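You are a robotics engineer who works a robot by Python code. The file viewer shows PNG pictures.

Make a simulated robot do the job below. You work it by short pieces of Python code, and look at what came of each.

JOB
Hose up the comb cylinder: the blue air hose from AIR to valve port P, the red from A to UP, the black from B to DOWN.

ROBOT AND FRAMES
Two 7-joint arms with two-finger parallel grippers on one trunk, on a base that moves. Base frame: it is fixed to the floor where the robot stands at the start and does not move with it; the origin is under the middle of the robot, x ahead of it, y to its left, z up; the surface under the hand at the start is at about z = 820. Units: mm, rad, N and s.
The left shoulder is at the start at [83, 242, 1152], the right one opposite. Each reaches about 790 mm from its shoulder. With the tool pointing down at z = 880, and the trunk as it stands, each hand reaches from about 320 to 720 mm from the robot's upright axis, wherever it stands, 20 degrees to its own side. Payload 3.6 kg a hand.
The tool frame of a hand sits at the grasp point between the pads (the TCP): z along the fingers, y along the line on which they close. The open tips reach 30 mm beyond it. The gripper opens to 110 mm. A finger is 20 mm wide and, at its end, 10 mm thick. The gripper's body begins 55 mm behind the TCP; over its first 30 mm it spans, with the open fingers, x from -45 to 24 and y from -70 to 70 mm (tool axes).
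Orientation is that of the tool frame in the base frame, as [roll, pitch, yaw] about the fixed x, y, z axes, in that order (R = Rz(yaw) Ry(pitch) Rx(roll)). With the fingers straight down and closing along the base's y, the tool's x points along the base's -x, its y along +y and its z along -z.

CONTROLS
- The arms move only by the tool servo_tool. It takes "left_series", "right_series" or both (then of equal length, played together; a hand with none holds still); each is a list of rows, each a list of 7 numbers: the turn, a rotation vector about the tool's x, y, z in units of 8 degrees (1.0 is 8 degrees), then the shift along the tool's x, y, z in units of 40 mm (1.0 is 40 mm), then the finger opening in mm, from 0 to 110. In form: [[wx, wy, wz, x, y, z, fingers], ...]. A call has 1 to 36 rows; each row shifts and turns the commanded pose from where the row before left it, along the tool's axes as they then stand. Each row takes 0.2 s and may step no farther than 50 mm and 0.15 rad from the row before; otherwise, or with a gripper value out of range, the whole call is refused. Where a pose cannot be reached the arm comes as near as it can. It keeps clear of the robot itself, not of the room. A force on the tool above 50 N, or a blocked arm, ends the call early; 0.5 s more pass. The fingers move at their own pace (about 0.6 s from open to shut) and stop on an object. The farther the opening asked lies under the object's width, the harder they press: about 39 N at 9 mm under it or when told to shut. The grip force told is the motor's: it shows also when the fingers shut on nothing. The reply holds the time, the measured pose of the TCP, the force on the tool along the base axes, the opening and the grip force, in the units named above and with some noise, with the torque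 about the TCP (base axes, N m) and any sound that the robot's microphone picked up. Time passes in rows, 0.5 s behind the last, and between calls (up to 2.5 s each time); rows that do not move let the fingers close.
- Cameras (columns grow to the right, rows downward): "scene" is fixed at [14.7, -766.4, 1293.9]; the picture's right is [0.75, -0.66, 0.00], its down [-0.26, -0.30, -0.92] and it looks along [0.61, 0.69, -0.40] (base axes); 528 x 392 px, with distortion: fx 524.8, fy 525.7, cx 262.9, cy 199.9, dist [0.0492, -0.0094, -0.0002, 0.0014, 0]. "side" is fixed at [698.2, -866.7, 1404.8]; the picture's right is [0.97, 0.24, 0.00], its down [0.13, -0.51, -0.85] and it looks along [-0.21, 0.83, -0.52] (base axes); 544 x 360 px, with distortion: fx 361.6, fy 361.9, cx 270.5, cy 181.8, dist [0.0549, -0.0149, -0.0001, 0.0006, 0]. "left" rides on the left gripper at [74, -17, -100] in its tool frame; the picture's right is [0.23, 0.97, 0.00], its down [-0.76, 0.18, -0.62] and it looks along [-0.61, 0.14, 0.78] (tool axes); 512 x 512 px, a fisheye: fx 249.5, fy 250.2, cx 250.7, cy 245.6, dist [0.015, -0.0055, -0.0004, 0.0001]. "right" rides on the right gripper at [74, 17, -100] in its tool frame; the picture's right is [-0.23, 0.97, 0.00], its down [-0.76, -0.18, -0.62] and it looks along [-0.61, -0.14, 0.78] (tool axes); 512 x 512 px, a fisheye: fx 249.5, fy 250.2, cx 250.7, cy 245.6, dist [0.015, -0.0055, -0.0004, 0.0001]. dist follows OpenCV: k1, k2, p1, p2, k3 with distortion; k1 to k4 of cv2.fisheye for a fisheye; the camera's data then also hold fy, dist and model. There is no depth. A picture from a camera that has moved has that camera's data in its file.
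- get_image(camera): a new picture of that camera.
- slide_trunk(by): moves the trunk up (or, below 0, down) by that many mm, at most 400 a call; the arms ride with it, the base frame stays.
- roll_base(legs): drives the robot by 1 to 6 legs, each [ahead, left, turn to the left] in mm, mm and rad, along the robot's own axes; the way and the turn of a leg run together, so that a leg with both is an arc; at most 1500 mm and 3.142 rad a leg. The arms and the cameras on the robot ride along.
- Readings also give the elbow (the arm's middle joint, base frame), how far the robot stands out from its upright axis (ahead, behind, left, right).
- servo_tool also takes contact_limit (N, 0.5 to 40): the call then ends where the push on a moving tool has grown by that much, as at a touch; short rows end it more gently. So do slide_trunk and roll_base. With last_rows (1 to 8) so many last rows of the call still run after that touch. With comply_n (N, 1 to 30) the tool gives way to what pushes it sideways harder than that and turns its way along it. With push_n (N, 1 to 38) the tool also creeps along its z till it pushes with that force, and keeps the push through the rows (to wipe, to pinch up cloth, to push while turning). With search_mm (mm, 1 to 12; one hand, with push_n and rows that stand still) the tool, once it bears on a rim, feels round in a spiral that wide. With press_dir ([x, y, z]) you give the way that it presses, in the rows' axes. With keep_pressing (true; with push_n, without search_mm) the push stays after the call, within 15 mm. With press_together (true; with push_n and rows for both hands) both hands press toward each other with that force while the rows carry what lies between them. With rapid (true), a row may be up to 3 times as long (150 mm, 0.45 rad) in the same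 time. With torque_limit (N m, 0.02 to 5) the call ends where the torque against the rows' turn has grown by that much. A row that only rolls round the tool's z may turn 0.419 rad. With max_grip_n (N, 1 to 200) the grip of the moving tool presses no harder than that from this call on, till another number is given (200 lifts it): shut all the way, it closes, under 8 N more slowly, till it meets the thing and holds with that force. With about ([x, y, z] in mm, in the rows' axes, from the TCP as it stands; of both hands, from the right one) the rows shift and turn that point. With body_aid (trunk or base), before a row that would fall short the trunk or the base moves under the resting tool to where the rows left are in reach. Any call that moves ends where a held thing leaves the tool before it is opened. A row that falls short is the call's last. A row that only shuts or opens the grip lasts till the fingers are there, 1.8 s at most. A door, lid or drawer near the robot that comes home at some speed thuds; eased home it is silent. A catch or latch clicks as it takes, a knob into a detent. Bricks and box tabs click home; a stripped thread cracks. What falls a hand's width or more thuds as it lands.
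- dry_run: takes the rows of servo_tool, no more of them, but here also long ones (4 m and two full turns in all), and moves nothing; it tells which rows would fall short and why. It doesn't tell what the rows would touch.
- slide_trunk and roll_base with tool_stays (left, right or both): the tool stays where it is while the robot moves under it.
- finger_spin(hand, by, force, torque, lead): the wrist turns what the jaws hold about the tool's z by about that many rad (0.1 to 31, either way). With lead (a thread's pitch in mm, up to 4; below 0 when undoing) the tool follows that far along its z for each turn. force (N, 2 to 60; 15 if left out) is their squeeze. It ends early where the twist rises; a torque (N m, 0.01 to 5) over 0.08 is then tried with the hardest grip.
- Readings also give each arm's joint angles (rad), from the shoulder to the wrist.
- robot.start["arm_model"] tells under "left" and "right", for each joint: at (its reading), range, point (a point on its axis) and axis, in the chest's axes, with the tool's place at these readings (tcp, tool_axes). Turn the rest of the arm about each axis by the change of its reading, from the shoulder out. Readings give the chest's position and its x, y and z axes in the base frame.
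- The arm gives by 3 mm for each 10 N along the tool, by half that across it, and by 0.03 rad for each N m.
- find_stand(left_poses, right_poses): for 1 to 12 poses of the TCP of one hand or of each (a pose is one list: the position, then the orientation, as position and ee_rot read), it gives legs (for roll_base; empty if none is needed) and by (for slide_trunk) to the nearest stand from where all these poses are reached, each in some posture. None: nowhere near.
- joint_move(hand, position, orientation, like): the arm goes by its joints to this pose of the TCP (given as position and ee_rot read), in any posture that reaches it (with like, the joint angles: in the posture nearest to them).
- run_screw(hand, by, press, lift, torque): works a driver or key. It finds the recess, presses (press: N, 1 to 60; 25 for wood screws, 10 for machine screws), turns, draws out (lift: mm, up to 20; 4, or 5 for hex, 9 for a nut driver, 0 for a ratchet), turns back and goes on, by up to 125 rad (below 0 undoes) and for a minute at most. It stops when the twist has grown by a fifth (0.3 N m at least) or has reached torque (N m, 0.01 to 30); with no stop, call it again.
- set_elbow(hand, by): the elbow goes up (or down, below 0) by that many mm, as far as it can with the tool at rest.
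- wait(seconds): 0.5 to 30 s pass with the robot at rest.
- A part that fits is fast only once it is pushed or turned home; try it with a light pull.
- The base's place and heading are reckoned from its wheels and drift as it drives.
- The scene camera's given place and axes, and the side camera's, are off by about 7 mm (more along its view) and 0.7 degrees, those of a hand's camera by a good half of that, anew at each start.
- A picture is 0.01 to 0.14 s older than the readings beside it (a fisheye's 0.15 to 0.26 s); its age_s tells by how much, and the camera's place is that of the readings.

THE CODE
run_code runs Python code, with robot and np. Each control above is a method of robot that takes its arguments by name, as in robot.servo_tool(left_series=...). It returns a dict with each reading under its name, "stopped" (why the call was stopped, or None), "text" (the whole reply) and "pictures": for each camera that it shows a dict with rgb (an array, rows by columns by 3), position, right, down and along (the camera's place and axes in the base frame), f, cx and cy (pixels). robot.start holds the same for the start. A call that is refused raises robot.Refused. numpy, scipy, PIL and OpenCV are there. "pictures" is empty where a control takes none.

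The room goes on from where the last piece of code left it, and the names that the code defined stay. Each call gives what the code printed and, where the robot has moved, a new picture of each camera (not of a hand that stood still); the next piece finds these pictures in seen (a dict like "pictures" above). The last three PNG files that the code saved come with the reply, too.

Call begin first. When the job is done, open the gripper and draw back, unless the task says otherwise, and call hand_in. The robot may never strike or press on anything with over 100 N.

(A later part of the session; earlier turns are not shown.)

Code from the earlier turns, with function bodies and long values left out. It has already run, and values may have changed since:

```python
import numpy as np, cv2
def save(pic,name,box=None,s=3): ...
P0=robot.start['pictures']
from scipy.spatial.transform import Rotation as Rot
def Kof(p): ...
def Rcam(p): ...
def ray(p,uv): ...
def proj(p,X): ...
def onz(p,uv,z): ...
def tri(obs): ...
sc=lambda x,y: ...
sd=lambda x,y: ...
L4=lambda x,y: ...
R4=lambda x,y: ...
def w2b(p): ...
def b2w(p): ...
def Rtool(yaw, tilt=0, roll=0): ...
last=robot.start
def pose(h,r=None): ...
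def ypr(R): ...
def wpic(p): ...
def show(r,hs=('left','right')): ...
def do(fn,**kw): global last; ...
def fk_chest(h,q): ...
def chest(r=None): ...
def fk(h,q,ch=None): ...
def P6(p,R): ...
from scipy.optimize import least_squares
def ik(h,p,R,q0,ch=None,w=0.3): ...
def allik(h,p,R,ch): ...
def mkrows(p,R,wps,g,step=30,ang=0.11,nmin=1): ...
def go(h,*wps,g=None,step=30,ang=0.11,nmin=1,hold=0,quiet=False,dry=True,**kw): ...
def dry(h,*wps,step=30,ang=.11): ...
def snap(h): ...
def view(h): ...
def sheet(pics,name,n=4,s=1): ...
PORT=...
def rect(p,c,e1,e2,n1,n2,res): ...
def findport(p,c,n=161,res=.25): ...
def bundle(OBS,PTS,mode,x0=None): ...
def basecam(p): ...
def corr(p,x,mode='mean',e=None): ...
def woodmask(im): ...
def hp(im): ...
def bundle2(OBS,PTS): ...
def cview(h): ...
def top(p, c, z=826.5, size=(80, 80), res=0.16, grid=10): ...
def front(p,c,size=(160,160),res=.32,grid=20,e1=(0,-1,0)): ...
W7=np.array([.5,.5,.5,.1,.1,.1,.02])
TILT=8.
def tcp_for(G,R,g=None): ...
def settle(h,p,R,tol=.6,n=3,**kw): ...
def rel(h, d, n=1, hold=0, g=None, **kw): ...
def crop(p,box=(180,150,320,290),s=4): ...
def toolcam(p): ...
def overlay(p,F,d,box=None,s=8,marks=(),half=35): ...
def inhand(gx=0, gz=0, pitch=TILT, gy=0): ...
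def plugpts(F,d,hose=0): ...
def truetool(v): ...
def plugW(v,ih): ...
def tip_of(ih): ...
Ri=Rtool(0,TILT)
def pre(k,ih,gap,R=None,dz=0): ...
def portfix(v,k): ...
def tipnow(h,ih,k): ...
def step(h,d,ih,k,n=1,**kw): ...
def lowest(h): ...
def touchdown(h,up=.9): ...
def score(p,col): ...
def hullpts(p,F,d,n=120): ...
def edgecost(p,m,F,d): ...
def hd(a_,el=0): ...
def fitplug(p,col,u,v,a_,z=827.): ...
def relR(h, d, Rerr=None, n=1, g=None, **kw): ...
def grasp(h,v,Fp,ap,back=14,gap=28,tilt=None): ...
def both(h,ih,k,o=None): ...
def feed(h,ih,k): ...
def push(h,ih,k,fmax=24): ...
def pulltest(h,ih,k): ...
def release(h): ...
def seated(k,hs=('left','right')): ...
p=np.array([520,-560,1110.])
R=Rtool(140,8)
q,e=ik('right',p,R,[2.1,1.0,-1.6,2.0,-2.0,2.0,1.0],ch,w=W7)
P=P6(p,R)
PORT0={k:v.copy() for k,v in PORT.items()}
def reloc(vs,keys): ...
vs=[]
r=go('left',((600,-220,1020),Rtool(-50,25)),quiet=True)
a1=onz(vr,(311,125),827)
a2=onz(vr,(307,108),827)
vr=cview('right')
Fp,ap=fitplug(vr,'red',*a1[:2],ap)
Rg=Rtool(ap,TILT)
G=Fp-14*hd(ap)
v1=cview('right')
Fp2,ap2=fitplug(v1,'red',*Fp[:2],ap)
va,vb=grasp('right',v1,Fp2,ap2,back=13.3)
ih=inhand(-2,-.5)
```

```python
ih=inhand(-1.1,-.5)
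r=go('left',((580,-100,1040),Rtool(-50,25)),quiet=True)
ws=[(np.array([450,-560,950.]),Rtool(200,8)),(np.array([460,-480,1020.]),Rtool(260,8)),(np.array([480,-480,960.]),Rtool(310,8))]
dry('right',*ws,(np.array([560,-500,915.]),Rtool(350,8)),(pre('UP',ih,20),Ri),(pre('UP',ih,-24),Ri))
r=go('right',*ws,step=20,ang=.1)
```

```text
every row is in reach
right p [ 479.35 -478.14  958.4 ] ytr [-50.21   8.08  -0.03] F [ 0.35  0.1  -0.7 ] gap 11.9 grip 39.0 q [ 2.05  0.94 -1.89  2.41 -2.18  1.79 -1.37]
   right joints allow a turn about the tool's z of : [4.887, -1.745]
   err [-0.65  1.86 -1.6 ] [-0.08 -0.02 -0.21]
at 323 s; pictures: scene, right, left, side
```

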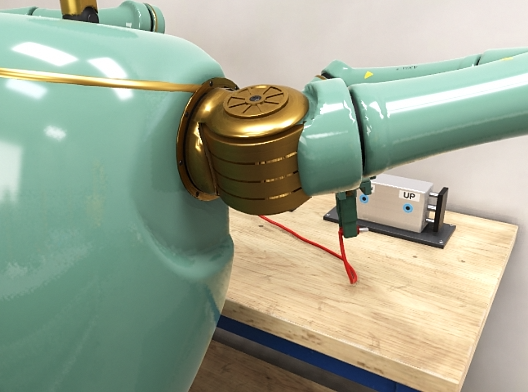

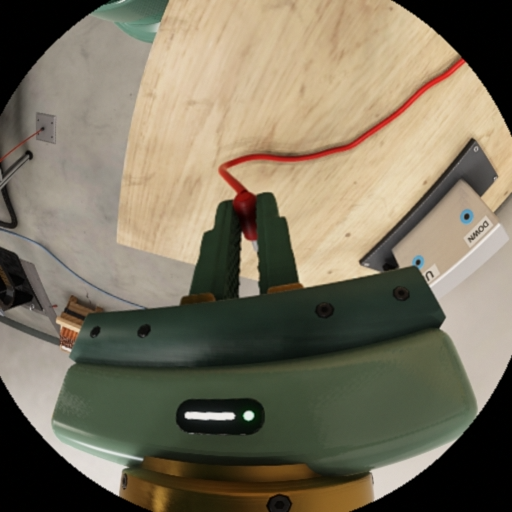

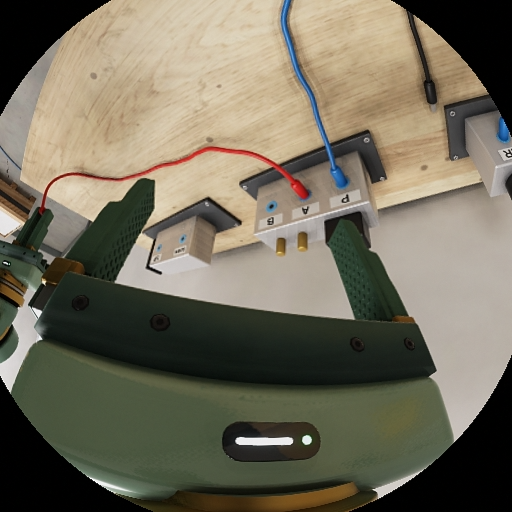

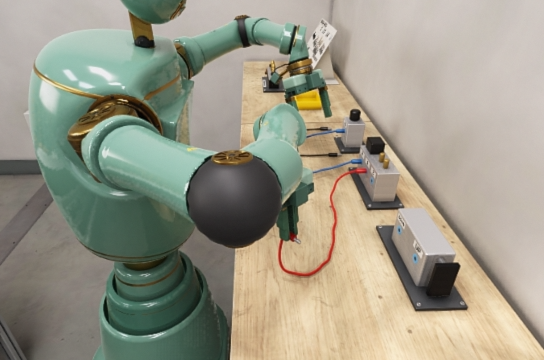

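```python
ws=[(np.array([510,-560,945.]),Rtool(325,8)),(np.array([600,-555,920.]),Rtool(350,8)),(pre('UP',ih,60,dz=4),Ri),(pre('UP',ih,20),Ri)]
r=go('right',*ws,step=18,ang=.1)
wl=[((600,-280,1000),Rtool(-68,32)),(np.array([625,-362,942.]),Rtool(-72,38))]
dry('left',*wl)
r=go('left',*wl,step=25)
vr=cview('right');F,d=plugW(vr,ih);e=F+16*d-PORT['UP'];print(e)
rel('right',np.array([-6,0,0.3])-e,n=4,hold=1)
vr,vl=both('right',ih,'UP')
```

```text
right p [ 684.38 -505.27  905.2 ] ytr [0.08 8.48 0.2 ] F [ 0.19 -0.06 -0.5 ] gap 11.9 grip 38.4 q [ 1.89  0.73 -1.96  1.58 -1.97  1.39 -2.68]
   right joints allow a turn about the tool's z of : [6.109, -0.349]
   err [ 0.88 -1.69  0.77] [ 0.2  -0.48  0.08]
every row is in reach
left p [ 627.4 -360.9  939.8] ytr [-72.01  38.1   -0.25] F [ 0.73 -0.01 -0.4 ] gap 109.6 grip 0.1 q [ 1.59  0.23 -1.56  1.59  1.61 -1.03  0.41]
   left joints allow a turn about the tool's z of : [3.316, -2.618]
   err [ 2.4  1.1 -2.2] [-0.18  0.21 -0.01]
[-18.56  -1.69   1.  ]
right tcp [ 698.37 -504.32  905.2 ] G [ 702.18 -504.22  879.63] [0.08 8.48 0.2 ] F [0.37 0.52 0.5 ] gap 11.9 39.3 None {}
tip-port [-4.87 -0.17  1.17] [57.3   0.1   0.43]
at 333 s; pictures: scene, right, left, side, a.png
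```

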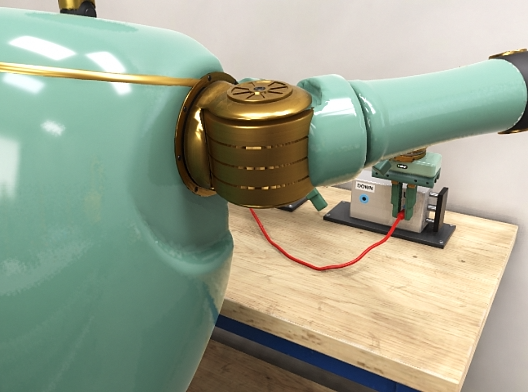

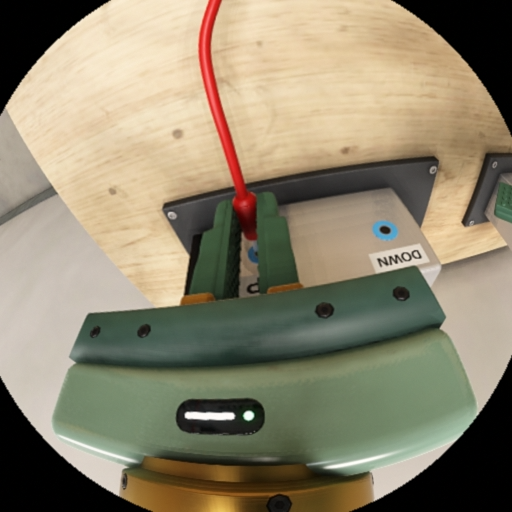

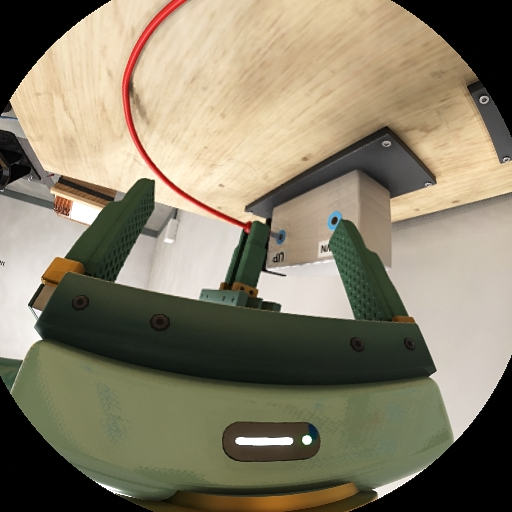

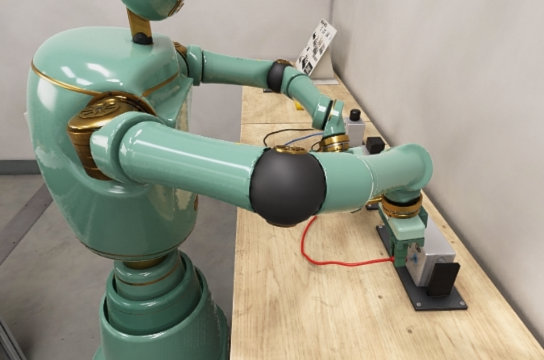

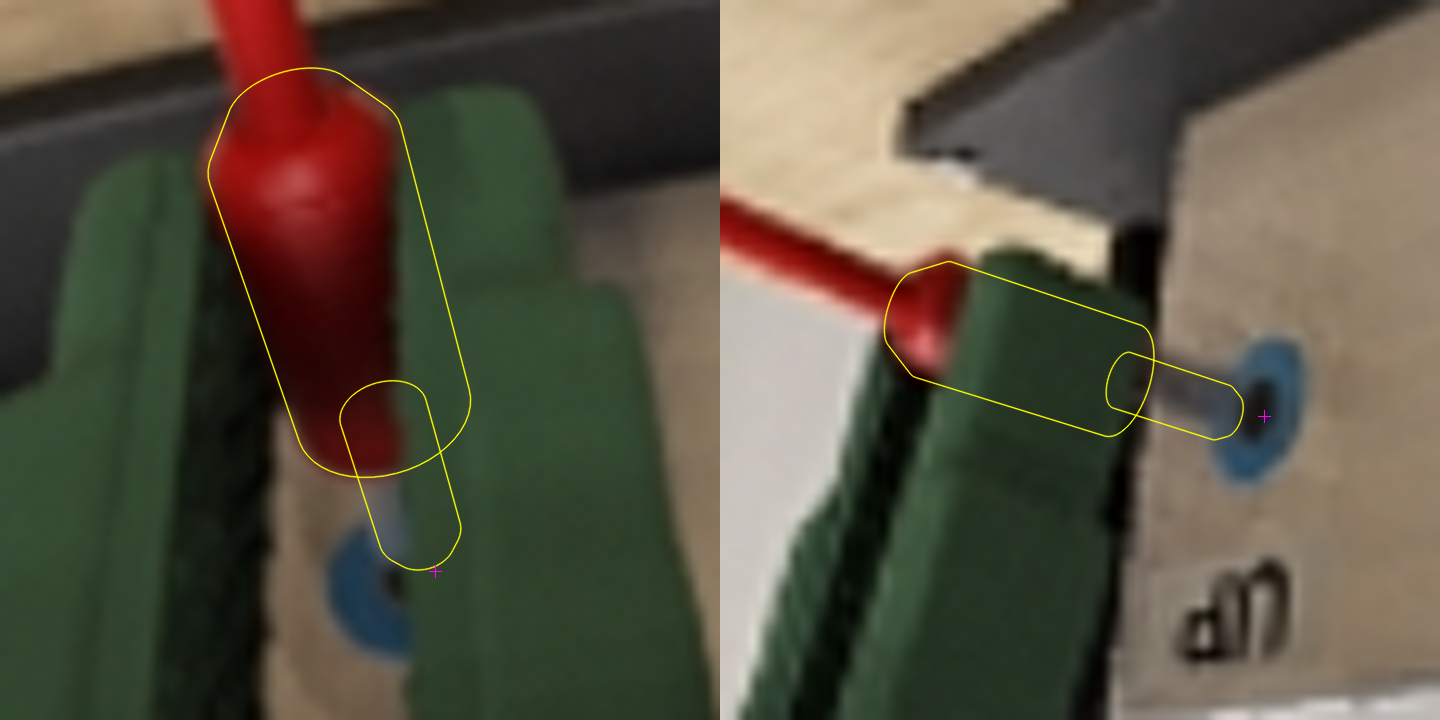

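```python
rel('right',[0,-.6,-0.3],n=1)
dep=feed('right',ih,'UP')
if dep>3.5: sn,F=push('right',ih,'UP')
vr,vl=both('right',ih,'UP')
```

```text
right tcp [ 699.53 -503.94  906.3 ] G [ 703.34 -503.85  880.73] [0.08 8.48 0.2 ] F [ 0.12  0.38 -0.4 ] gap 11.9 39.0 None {}
right tcp [ 709.2  -503.76  906.3 ] G [ 712.78 -503.77  880.7 ] [ 0.16  7.96 -0.03] F [-0.08  1.8  -1.2 ] gap 11.9 39.2 stopped in row 13 (right hand): the force on the tool changed by as much as was asked; the commanded pose now lies on the row's line, as far along as the tool got {}
[ 5.69 -0.1   1.85] None
tip [ 5.63 -0.08  1.88] F [-1.72  2.75 -2.09] M [0.1  0.16 0.06] gap 11.9  
tip [4.83 0.78 1.25] F [-3.68  0.25 -2.5 ] M [ 0.01  0.2  -0.05] gap 11.9  
tip [ 8.   -0.06  1.35] F [-4.28  1.95 -3.01] M [0.05 0.2  0.08] gap 11.9  
tip [9.22 0.41 1.45] F [-6.41 -0.07  1.42] M [-0.01  0.11 -0.02] gap 11.9  
tip [ 9.4  -0.22  1.02] F [-9.27  0.67  1.49] M [-0.03  0.19 -0.01] gap 11.9  
tip [10.43 -0.82  1.01] F [-11.78   0.16  -0.09] M [-0.01  0.31 -0.03] gap 11.9  
tip [11.53  0.72  1.64] F [-15.25  -0.2   -0.08] M [0.02 0.39 0.01] gap 11.9  
tip [14.62 -0.28  1.05] F [-11.65  -0.72   0.09] M [-0.02  0.28  0.  ] gap 11.9  {'heard': 'snap'}
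tip [15.68  0.64  1.98] F [-12.02  -0.4   -0.15] M [ 0.03  0.29 -0.03] gap 11.9  
tip [15.7   0.58  1.97] F [-16.03  -0.79   0.5 ] M [ 0.01  0.34 -0.06] gap 11.9  
tip [15.78  0.64  2.04] F [-18.68  -2.06   1.85] M [-0.05  0.35 -0.1 ] gap 11.9  
tip-port [15.22  0.45  1.14] [57.3  -0.04 -0.59]
at 349 s; pictures: scene, right, side, a.png
```

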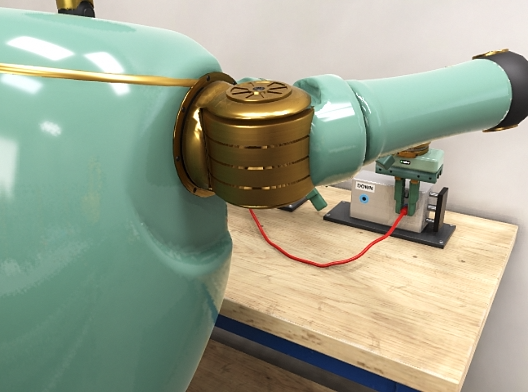

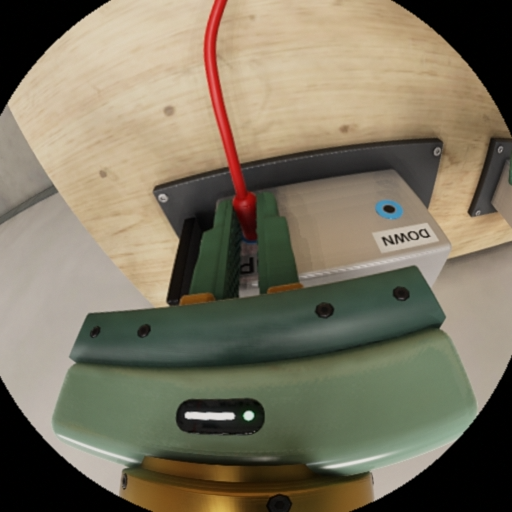

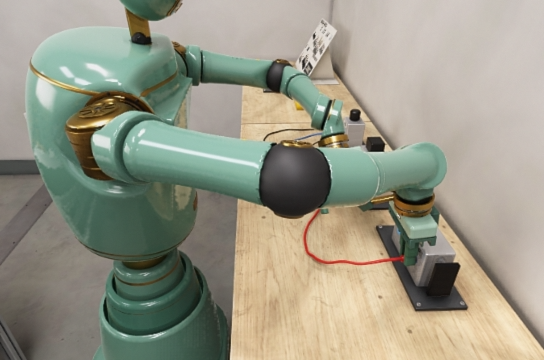

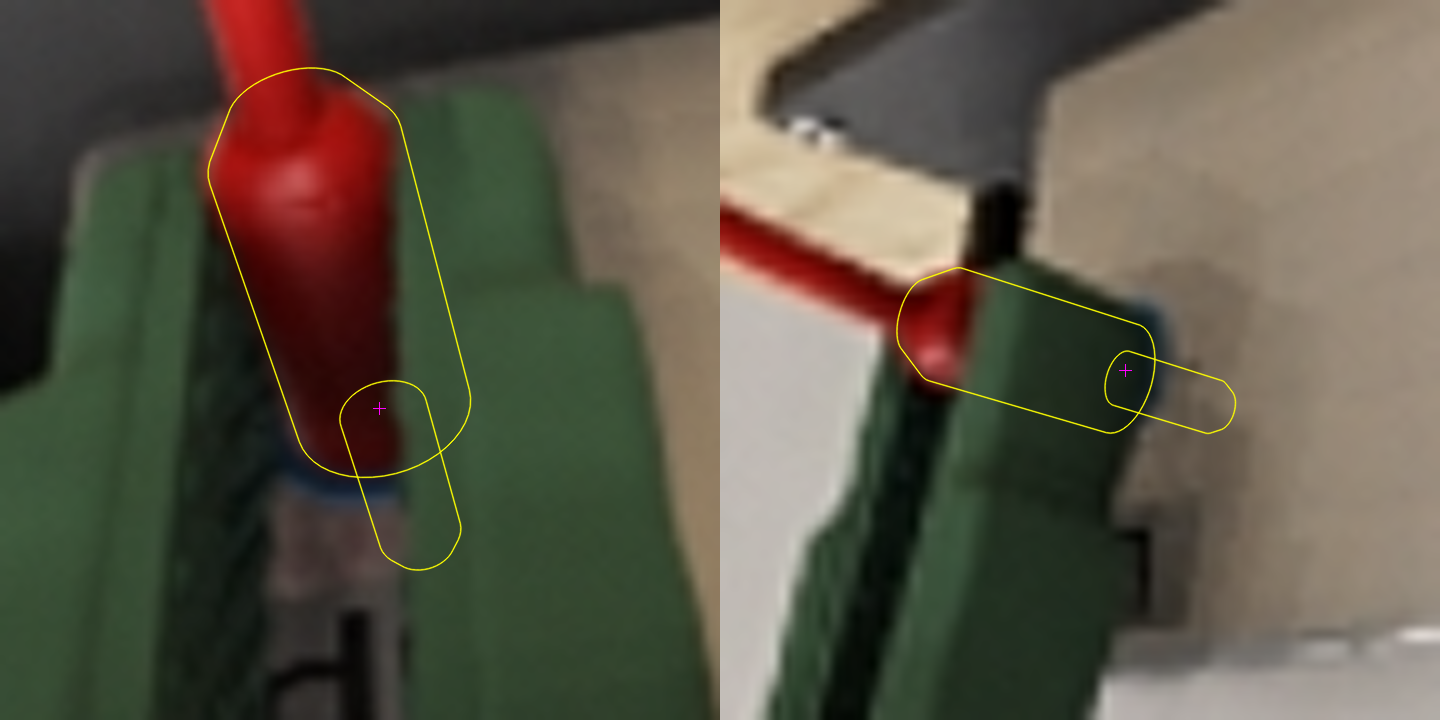

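```python
if pulltest('right',ih,'UP'):
    release('right');seated('UP')
    r=go('left',((600,-250,1010),Rtool(-60,30)),((560,0,1080),Rtool(-10,8)),quiet=True)
    r=go('right',((560,-520,1080),Rtool(-20,8)),g=110,quiet=True)
```

```text
tip [15.8   0.67  2.01] F [-14.9    0.06   1.13] M [-0.02  0.32  0.  ] gap 11.9  
tip [15.8   0.54  2.02] F [-5.56  1.29 -1.56] M [ 0.02  0.15 -0.02] gap 11.9  
tip [15.76  0.57  2.02] F [ 1.53  0.39 -1.41] M [-0.01 -0.05 -0.03] gap 11.9  
tip [15.79  0.61  2.1 ] F [ 4.31  0.53 -1.36] M [-0.01 -0.05  0.01] gap 11.9  
tip [14.07  0.66  0.37] F [ 8.11 -0.41 -1.2 ] M [-0.04 -0.12 -0.06] gap 11.9  
tip [14.07  0.71  0.36] F [ 0.27 -1.43 -0.47] M [-0.05 -0.02 -0.05] gap 11.9  
right tcp [ 718.96 -501.94  905.7 ] G [ 722.7  -502.02  880.12] [ 0.08  8.31 -0.2 ] F [ 0.07 -0.41 -0.12] gap 31.7 0.1 None {}
right tcp [ 708.8 -502.7  913.4] G [ 712.53 -502.78  887.82] [ 0.08  8.31 -0.2 ] F [-0.29  0.4   0.4 ] gap 31.7 0.1 None {}
right tcp [ 689.45 -502.01  972.  ] G [ 693.19 -502.09  946.42] [ 0.19  8.31 -0.2 ] F [ 0.   0.  -0.4] gap 31.7 0.2 None {}
at 365 s; pictures: scene, right, left, side, a.png
```

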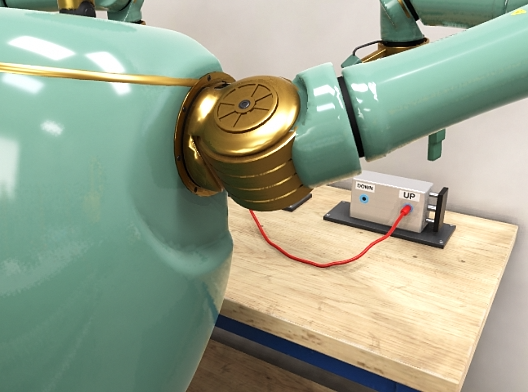

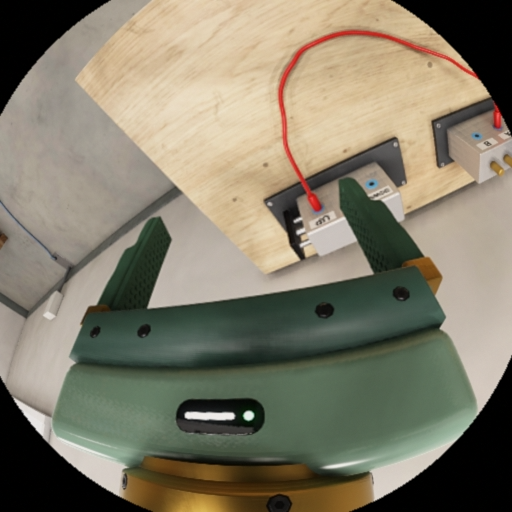

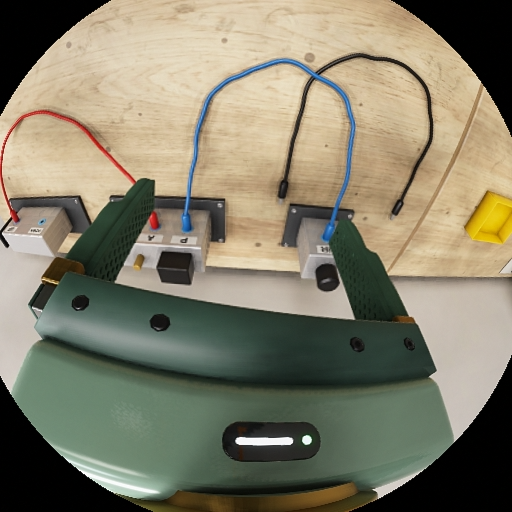

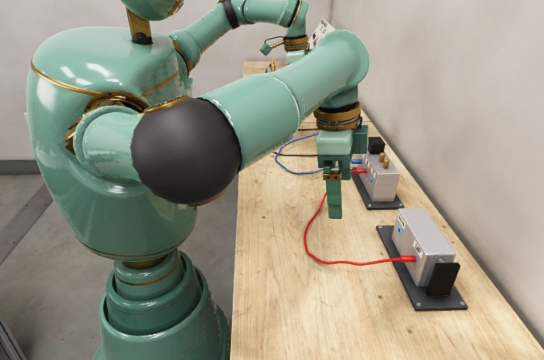

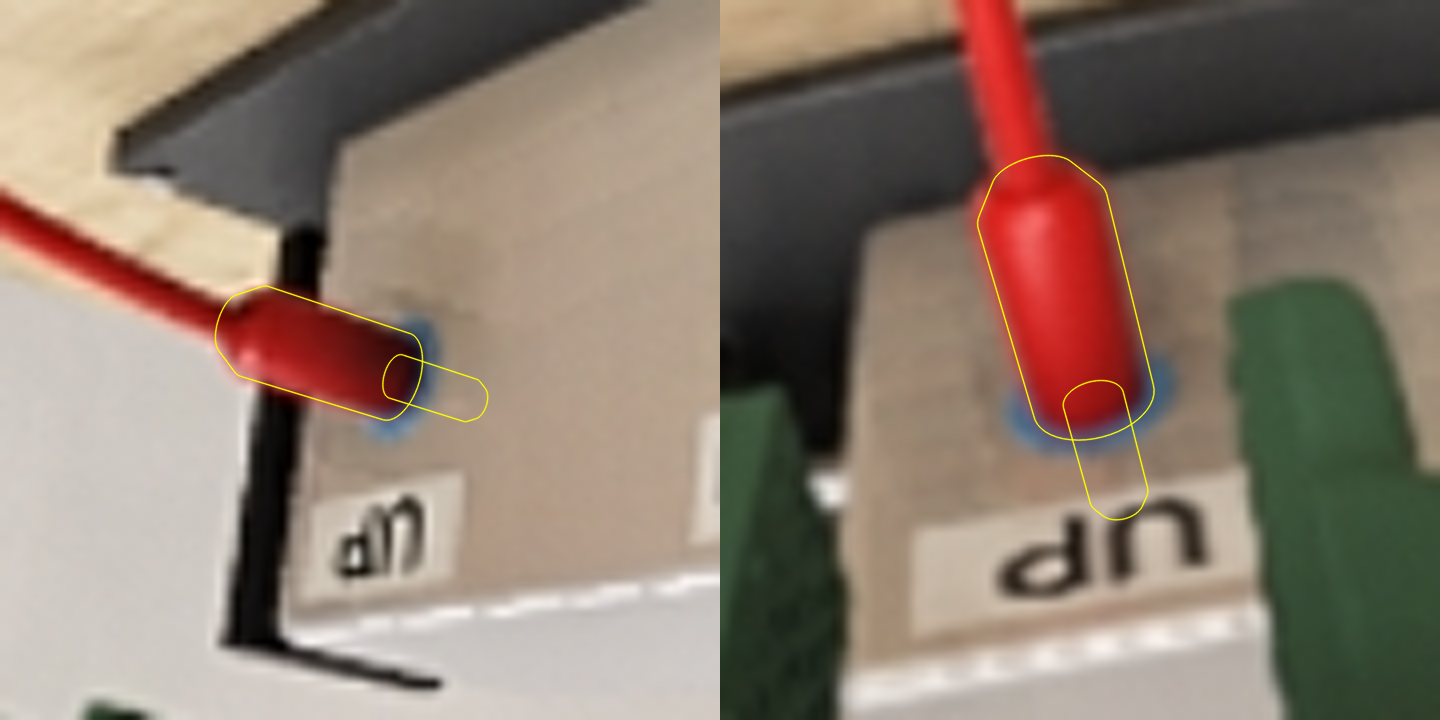

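```python
r=do(robot.roll_base,legs=[[0,150,0]]);show(r);print(b2w(list(r['robot x, y, heading'][:2])+[0]),r['robot x, y, heading'])
r=go('left',((520,110,1030),Rtool(0,0)),quiet=True)
vl=cview('left')
save(top(vl,(560,100),z=823,size=(600,420),res=.45,grid=50),'a.png',None,1)
save(top(vl,(480,80),z=826,size=(100,100),res=.16,grid=20),'b.png',None,1)
```

```text
left p [ 556.47  154.45 1080.5 ] ytr [-9.86  8.08  0.02] F [0.06 0.19 0.1 ] gap 109.6 grip 0.0 q [ 2.31  1.02 -1.84  2.07  2.4  -1.85  1.44]
right p [ 559.31 -371.88 1080.8 ] ytr [-19.96   7.85  -0.03] F [-0.07  0.44  1.  ] gap 109.7 grip 0.0 q [ 2.37  0.99 -1.92  2.06 -1.93  1.88 -2.38]
[ 110.35 -104.22    0.  ] [136.0, -67.4, 0.299]
at 369 s; pictures: scene, right, left, side, a.png, b.png
```

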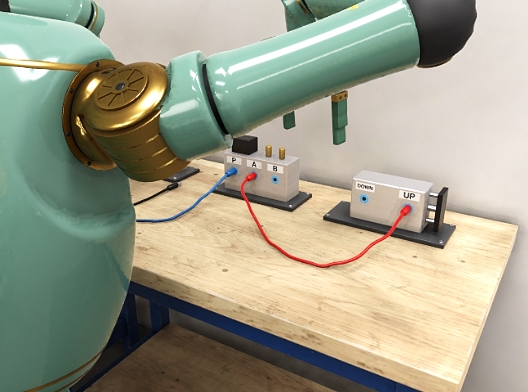

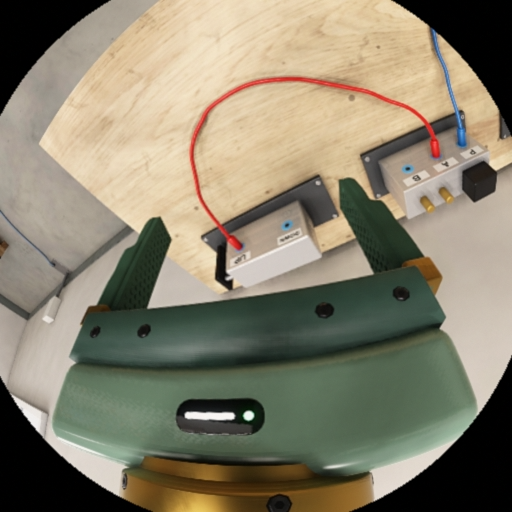

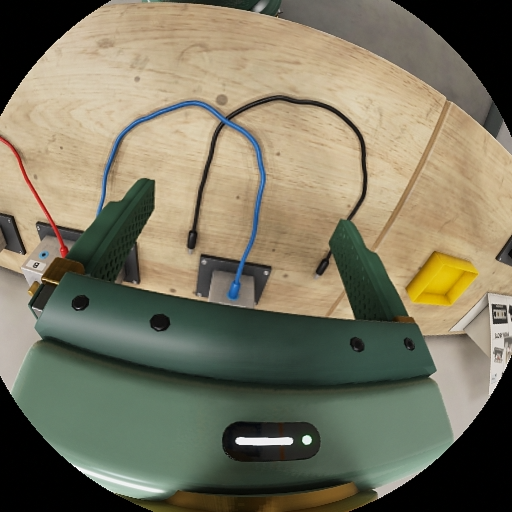

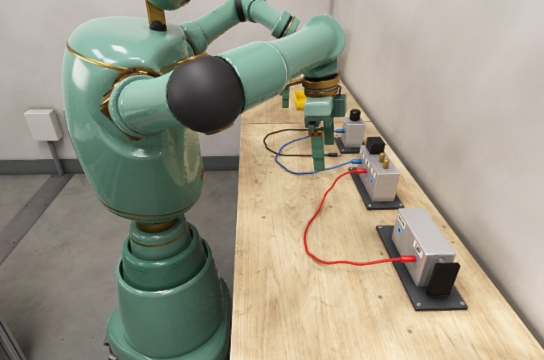

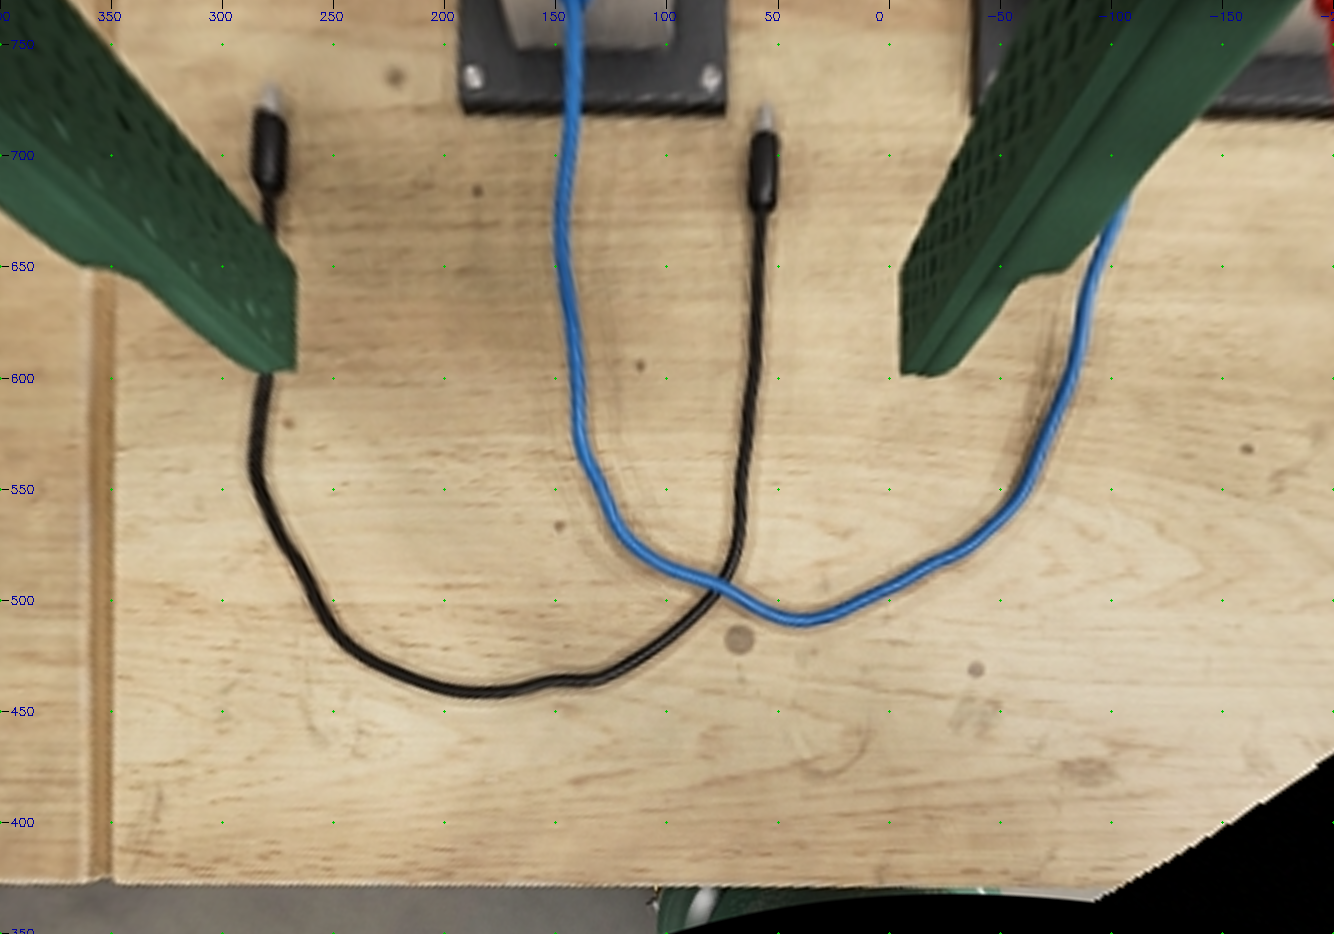

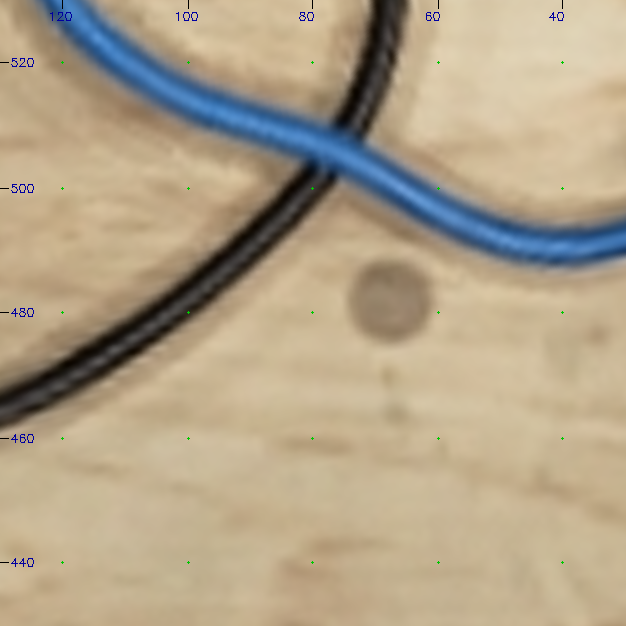

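```python
print(b2w(onz(P0['side'],(20,340),0)),b2w(onz(P0['side'],(0,322),0)))
c1,C1=chest();print(c1)
q=np.array(last['left_joint angles'])
for off,p_,R_ in [((0,0,0),(694,279,852),Rtool(0,8)),((0,0,0),(480,340,1000),Rtool(0,8)),((0,0,0),(480,340,1200),Rtool(0,8)),((0,0,300),(480,340,1500),Rtool(0,8)),((0,-230,300),(470,-400,1500),Rtool(0,8)),((0,-230,300),(470,-490,1500),Rtool(0,8)),((0,-230,300),(470,-490,1500),Rtool(-30,8)),((0,-300,300),(470,-490,1500),Rtool(0,8)),((0,-230,0),(470,-300,1200),Rtool(0,8)),((0,-230,0),(730,-200,905),Rtool(0,8))]:
    q,e=ik('left',np.array(p_,float),R_,q,(c1+off,C1),w=W7);print(off,p_,q,round(e,1),fk('left',q,(c1+off,C1))[2][3])
save(v1,'a.png',None,2)
```

```text
[-604.92   17.78    0.  ] [-741.17  116.38    0.  ]
[ 174.11 -104.99 1156.  ]
(0, 0, 0) (694, 279, 852) [ 1.85  0.86 -2.13  1.34  2.02 -1.17  0.76] 0.0 [ 415.99  357.44 1160.06]
(0, 0, 0) (480, 340, 1000) [ 2.13  1.69 -1.8   2.17  2.19 -1.95  1.13] 0.0 [ 189.46  449.9  1143.7 ]
(0, 0, 0) (480, 340, 1200) [ 2.92  1.42 -2.08  1.91  2.81 -2.5   1.49] 26.8 [ 236.18  440.99 1214.38]
(0, 0, 300) (480, 340, 1500) [ 2.92  1.42 -2.08  1.91  2.81 -2.5   1.49] 26.8 [ 236.18  440.99 1514.38]
(0, -230, 300) (470, -400, 1500) [ 2.53  0.03 -1.6   1.6   2.81 -1.89  2.16] 0.0 [ 417.19 -112.21 1671.61]
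(0, -230, 300) (470, -490, 1500) [ 2.47 -0.27 -1.54  1.23  2.81 -2.01  2.19] 0.0 [ 411.88 -205.1  1647.96]
(0, -230, 300) (470, -490, 1500) [ 2.47 -0.22 -1.54  1.28  2.77 -1.9   1.63] 0.0 [ 416.94 -191.47 1649.56]
(0, -300, 300) (470, -490, 1500) [ 2.47 -0.03 -1.53  1.53  2.79 -1.97  2.23] 0.0 [ 426.62 -202.55 1658.69]
(0, -230, 0) (470, -300, 1200) [ 2.47  0.35 -1.54  1.89  2.81 -1.97  2.21] 0.8 [ 419.79  -13.06 1354.36]
(0, -230, 0) (730, -200, 905) [ 1.82  0.36 -1.9   1.23  2.04 -1.44  1.29] 0.0 [ 495.86  -10.99 1163.47]
at 369 s; pictures: a.png
```

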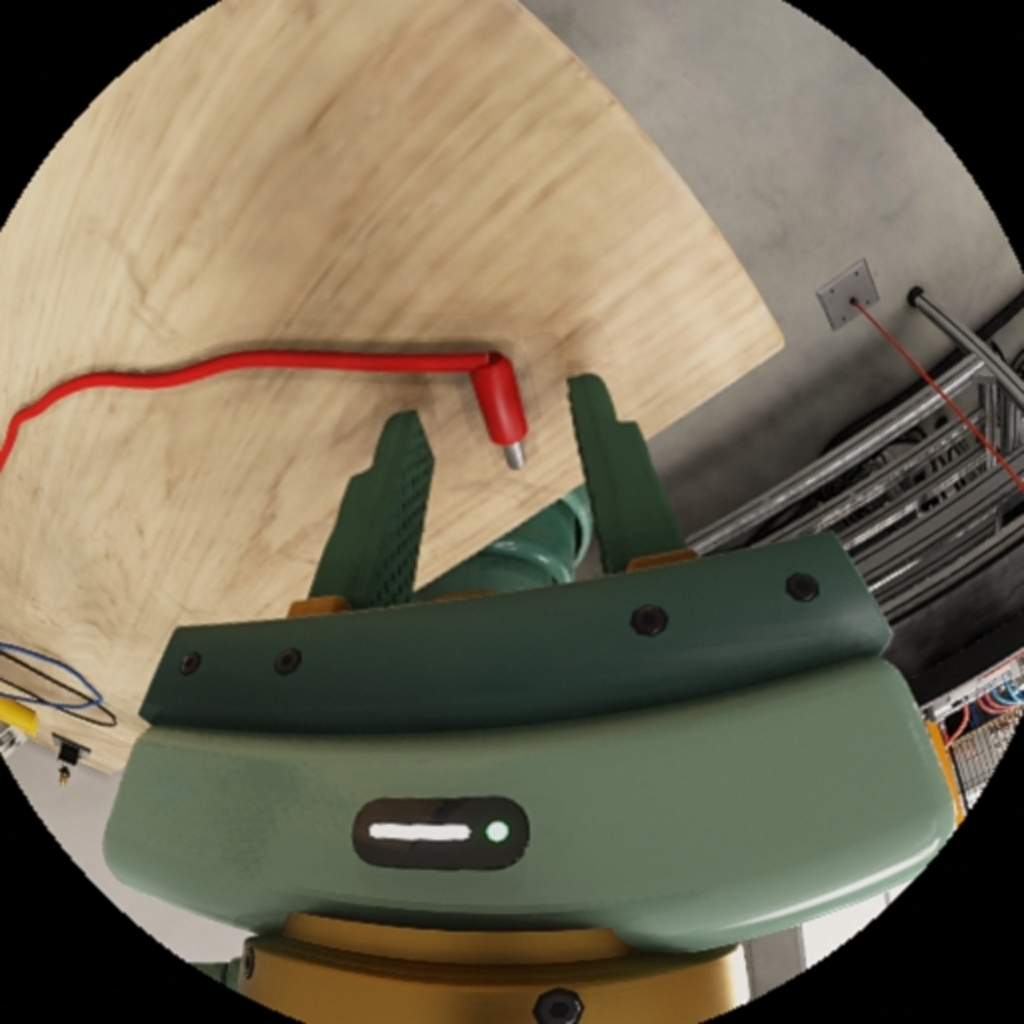

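```python
Rg=Rtool(0,TILT);G=np.array([696,279,827.])
dry('left',(tcp_for(G+[-40,0,140],Rg),Rg),(tcp_for(G+[0,0,0],Rg),Rg))
go('left',(tcp_for(G+[-60,0,150],Rg),Rg),(tcp_for(G+[0,0,50],Rg),Rg),g=44)
vl=cview('left');Fp,ap=fitplug(vl,'black',711,279,0)
Rg=Rtool(ap,TILT);G=Fp-14*hd(ap)
go('left',(tcp_for(G+[0,0,18],Rg),Rg),step=15)
v1=cview('left');Fp2,ap2=fitplug(v1,'black',*Fp[:2],ap)
sheet([overlay(vl,Fp,hd(ap)),overlay(v1,Fp2,hd(ap2))],'a.png',2)
```

```text
every row is in reach
left p [690.8  281.22 900.7 ] ytr [0.41 7.79 0.09] F [ 0.83 -0.36 -0.5 ] gap 43.6 grip 0.1 q [ 1.8   0.95 -1.86  1.4   1.99 -1.43  0.87]
   left joints allow a turn about the tool's z of : [3.84, -2.269]
   err [-1.6   2.22 -1.9 ] [0.09 0.21 0.41]
plug [711.31 277.03  -2.43] -0.7
left p [694.44 277.7  871.3 ] ytr [-2.77  8.25 -0.09] F [ 0.23 -0.28 -0.1 ] gap 43.6 grip 0.0 q [ 1.73  0.93 -1.85  1.36  1.95 -1.35  0.78]
   left joints allow a turn about the tool's z of : [3.84, -2.269]
   err [ 0.71 -0.08  0.7 ] [-0.1  -0.25 -0.33]
plug [710.23 276.6   -2.96] -0.65
at 374 s; pictures: scene, left, side, a.png
```

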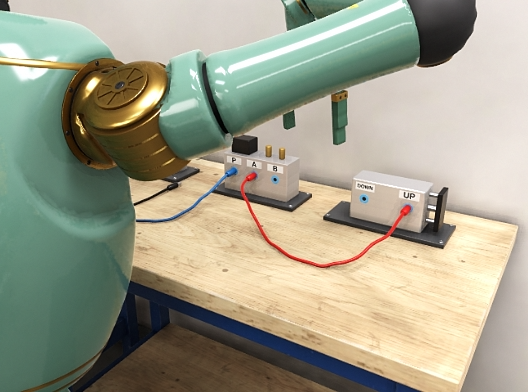

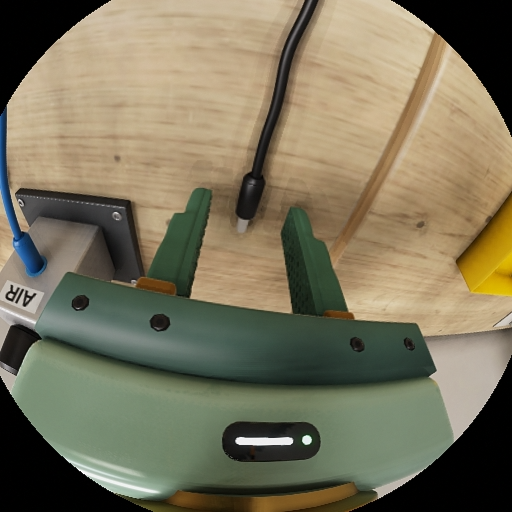

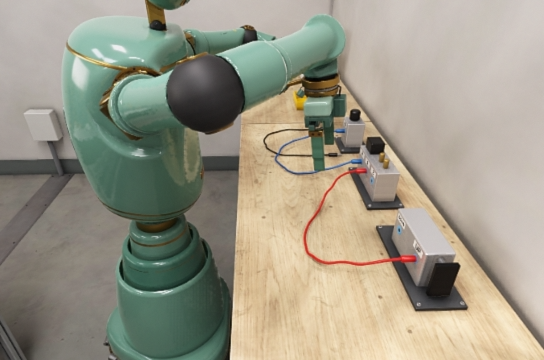

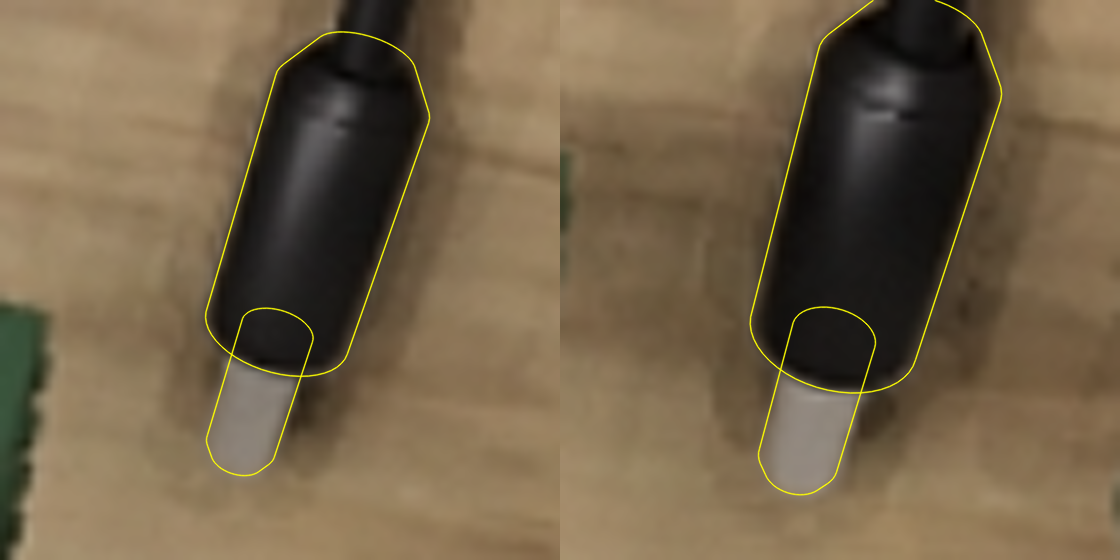

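```python
va,vb=grasp('left',v1,Fp2,ap2)
ih=inhand(-1.5,-.6)
ws=[(np.array([660,320,980.]),Rtool(0,8)),(np.array([560,380,1050.]),Rtool(10,8))]
dry('left',*ws)
r=go('left',*ws,step=15,contact_limit=6)
vc=cview('left')
sheet([overlay(toolcam(va),*ih,half=40,s=8),overlay(toolcam(vc),*ih,half=40,s=8)],'a.png',2)
```

```text
corr [-1.33  0.4   0.  ] [ 0.16  0.26 -0.18]
left tcp [693.   278.14 855.5 ] G [696.56 278.11 829.9 ] [-2.71  7.91  0.32] F [-0.4  -0.61  0.7 ] gap 27.9 0.0 None {}
left tcp [693.57 276.92 850.2 ] G [697.13 276.84 824.6 ] [-2.73  7.91  0.2 ] F [-1.18 -0.79  1.5 ] gap 27.8 0.0 stopped in row 10 (left hand): the force on the tool changed by as much as was asked; the commanded pose now lies on the row's line, as far along as the tool got {}
lowest at touch 819.0243708803594
left tcp [693.34 277.2  850.7 ] G [696.9  277.17 825.1 ] [-2.71  7.91  0.32] F [-0.17  0.18  0.1 ] gap 27.9 0.1 None {}
left tcp [693.35 276.88 850.5 ] G [696.91 276.86 824.9 ] [-2.71  7.91  0.32] F [-0.12  0.17  0.14] gap 17.7 0.0 None {}
left tcp [693.79 278.32 851.6 ] G [697.29 278.26 825.99] [-2.78  7.79  0.26] F [-0.09  0.12  0.14] gap 11.6 38.6 None {}
left tcp [692.72 277.91 882.5 ] G [696.28 277.83 856.9 ] [-2.84  7.91  0.2 ] F [ 0.52 -0.68 -0.2 ] gap 11.6 39.1 None {}
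every row is in reach
left p [ 560.11  379.1  1046.5 ] ytr [ 9.99  8.02 -0.2 ] F [-0.7   0.11  0.1 ] gap 11.6 grip 39.2 q [ 2.14  1.45 -1.74  1.78  2.28 -2.03  1.18]
   left joints allow a turn about the tool's z of : [4.189, -1.745]
   err [ 0.11 -0.9  -3.5 ] [-0.2  -0.06 -0.01]
at 395 s; pictures: scene, left, side, a.png
```

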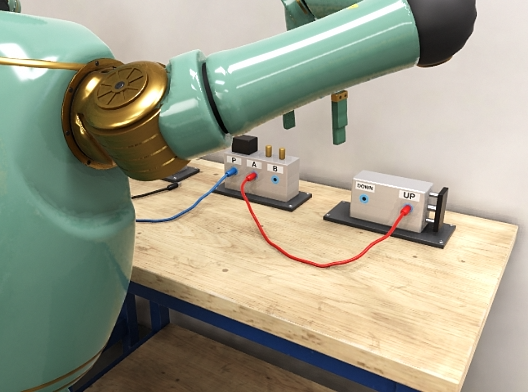

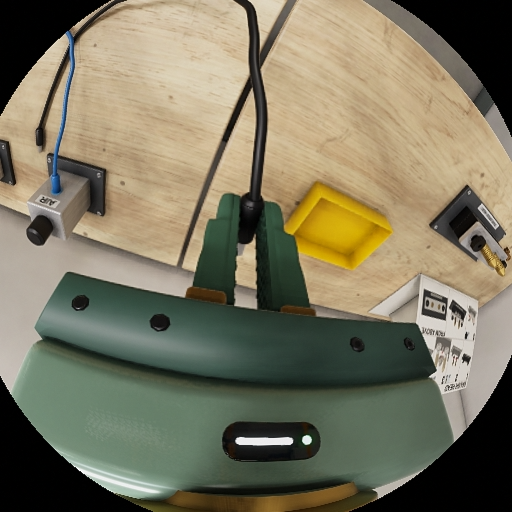

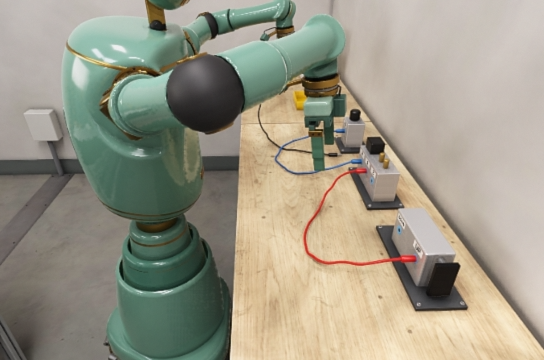

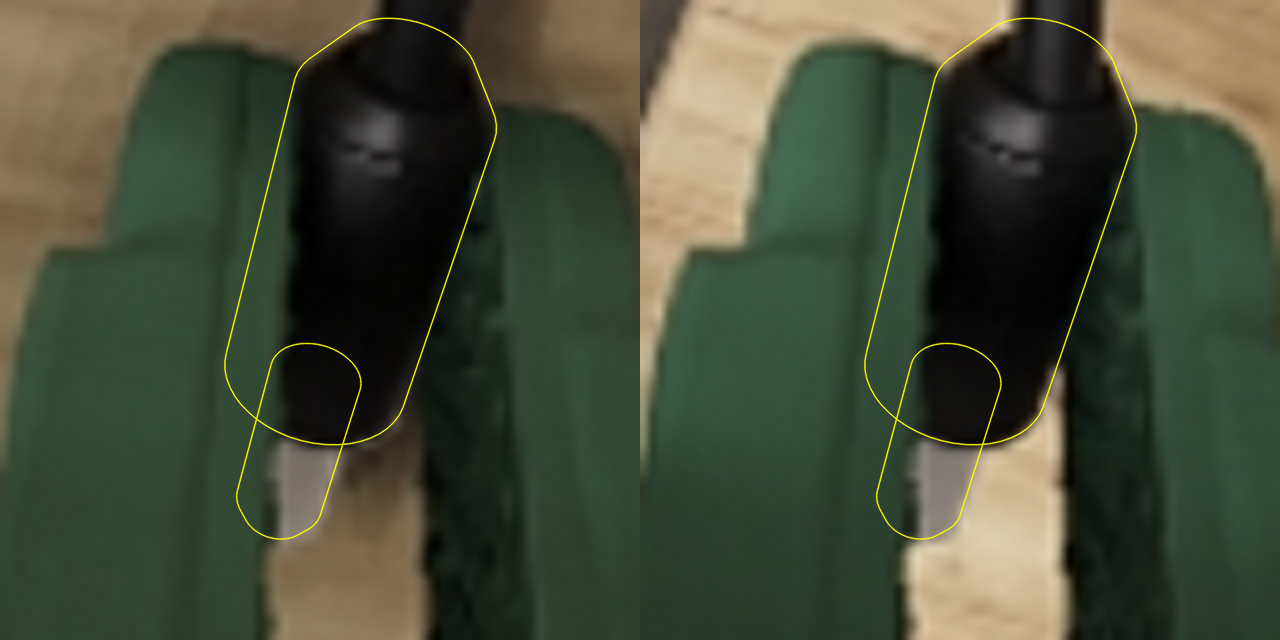

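```python
r=go('left',((510,380,1047),Rtool(10,8)),step=15,quiet=True)
r=do(robot.slide_trunk,by=150,contact_limit=5);show(r,('left',));print(r.get('heard'))
s1=wpic(robot.get_image(camera='side')['pictures']['side']);l1=cview('left')
r=do(robot.slide_trunk,by=100,contact_limit=5);show(r,('left',));print(r.get('heard'))
s2=wpic(robot.get_image(camera='side')['pictures']['side'])
sheet([crop(s1,(230,50,400,220),4),crop(s2,(230,50,400,220),4)],'a.png',2)
```

```text
left p [ 510.44  381.85 1198.3 ] ytr [10.    7.96 -0.15] F [-0.14  0.57 -0.2 ] gap 11.6 grip 39.0 q [ 1.35  1.46 -0.99  1.8   2.29 -2.16  1.25]
None
left p [ 509.74  382.27 1299.9 ] ytr [ 9.88  8.02 -0.15] F [ 0.3  -0.72  0.4 ] gap 11.6 grip 38.5 q [ 1.2   1.4  -0.86  1.75  2.29 -2.22  1.28]
None
at 413 s; pictures: scene, right, left, side, a.png
```

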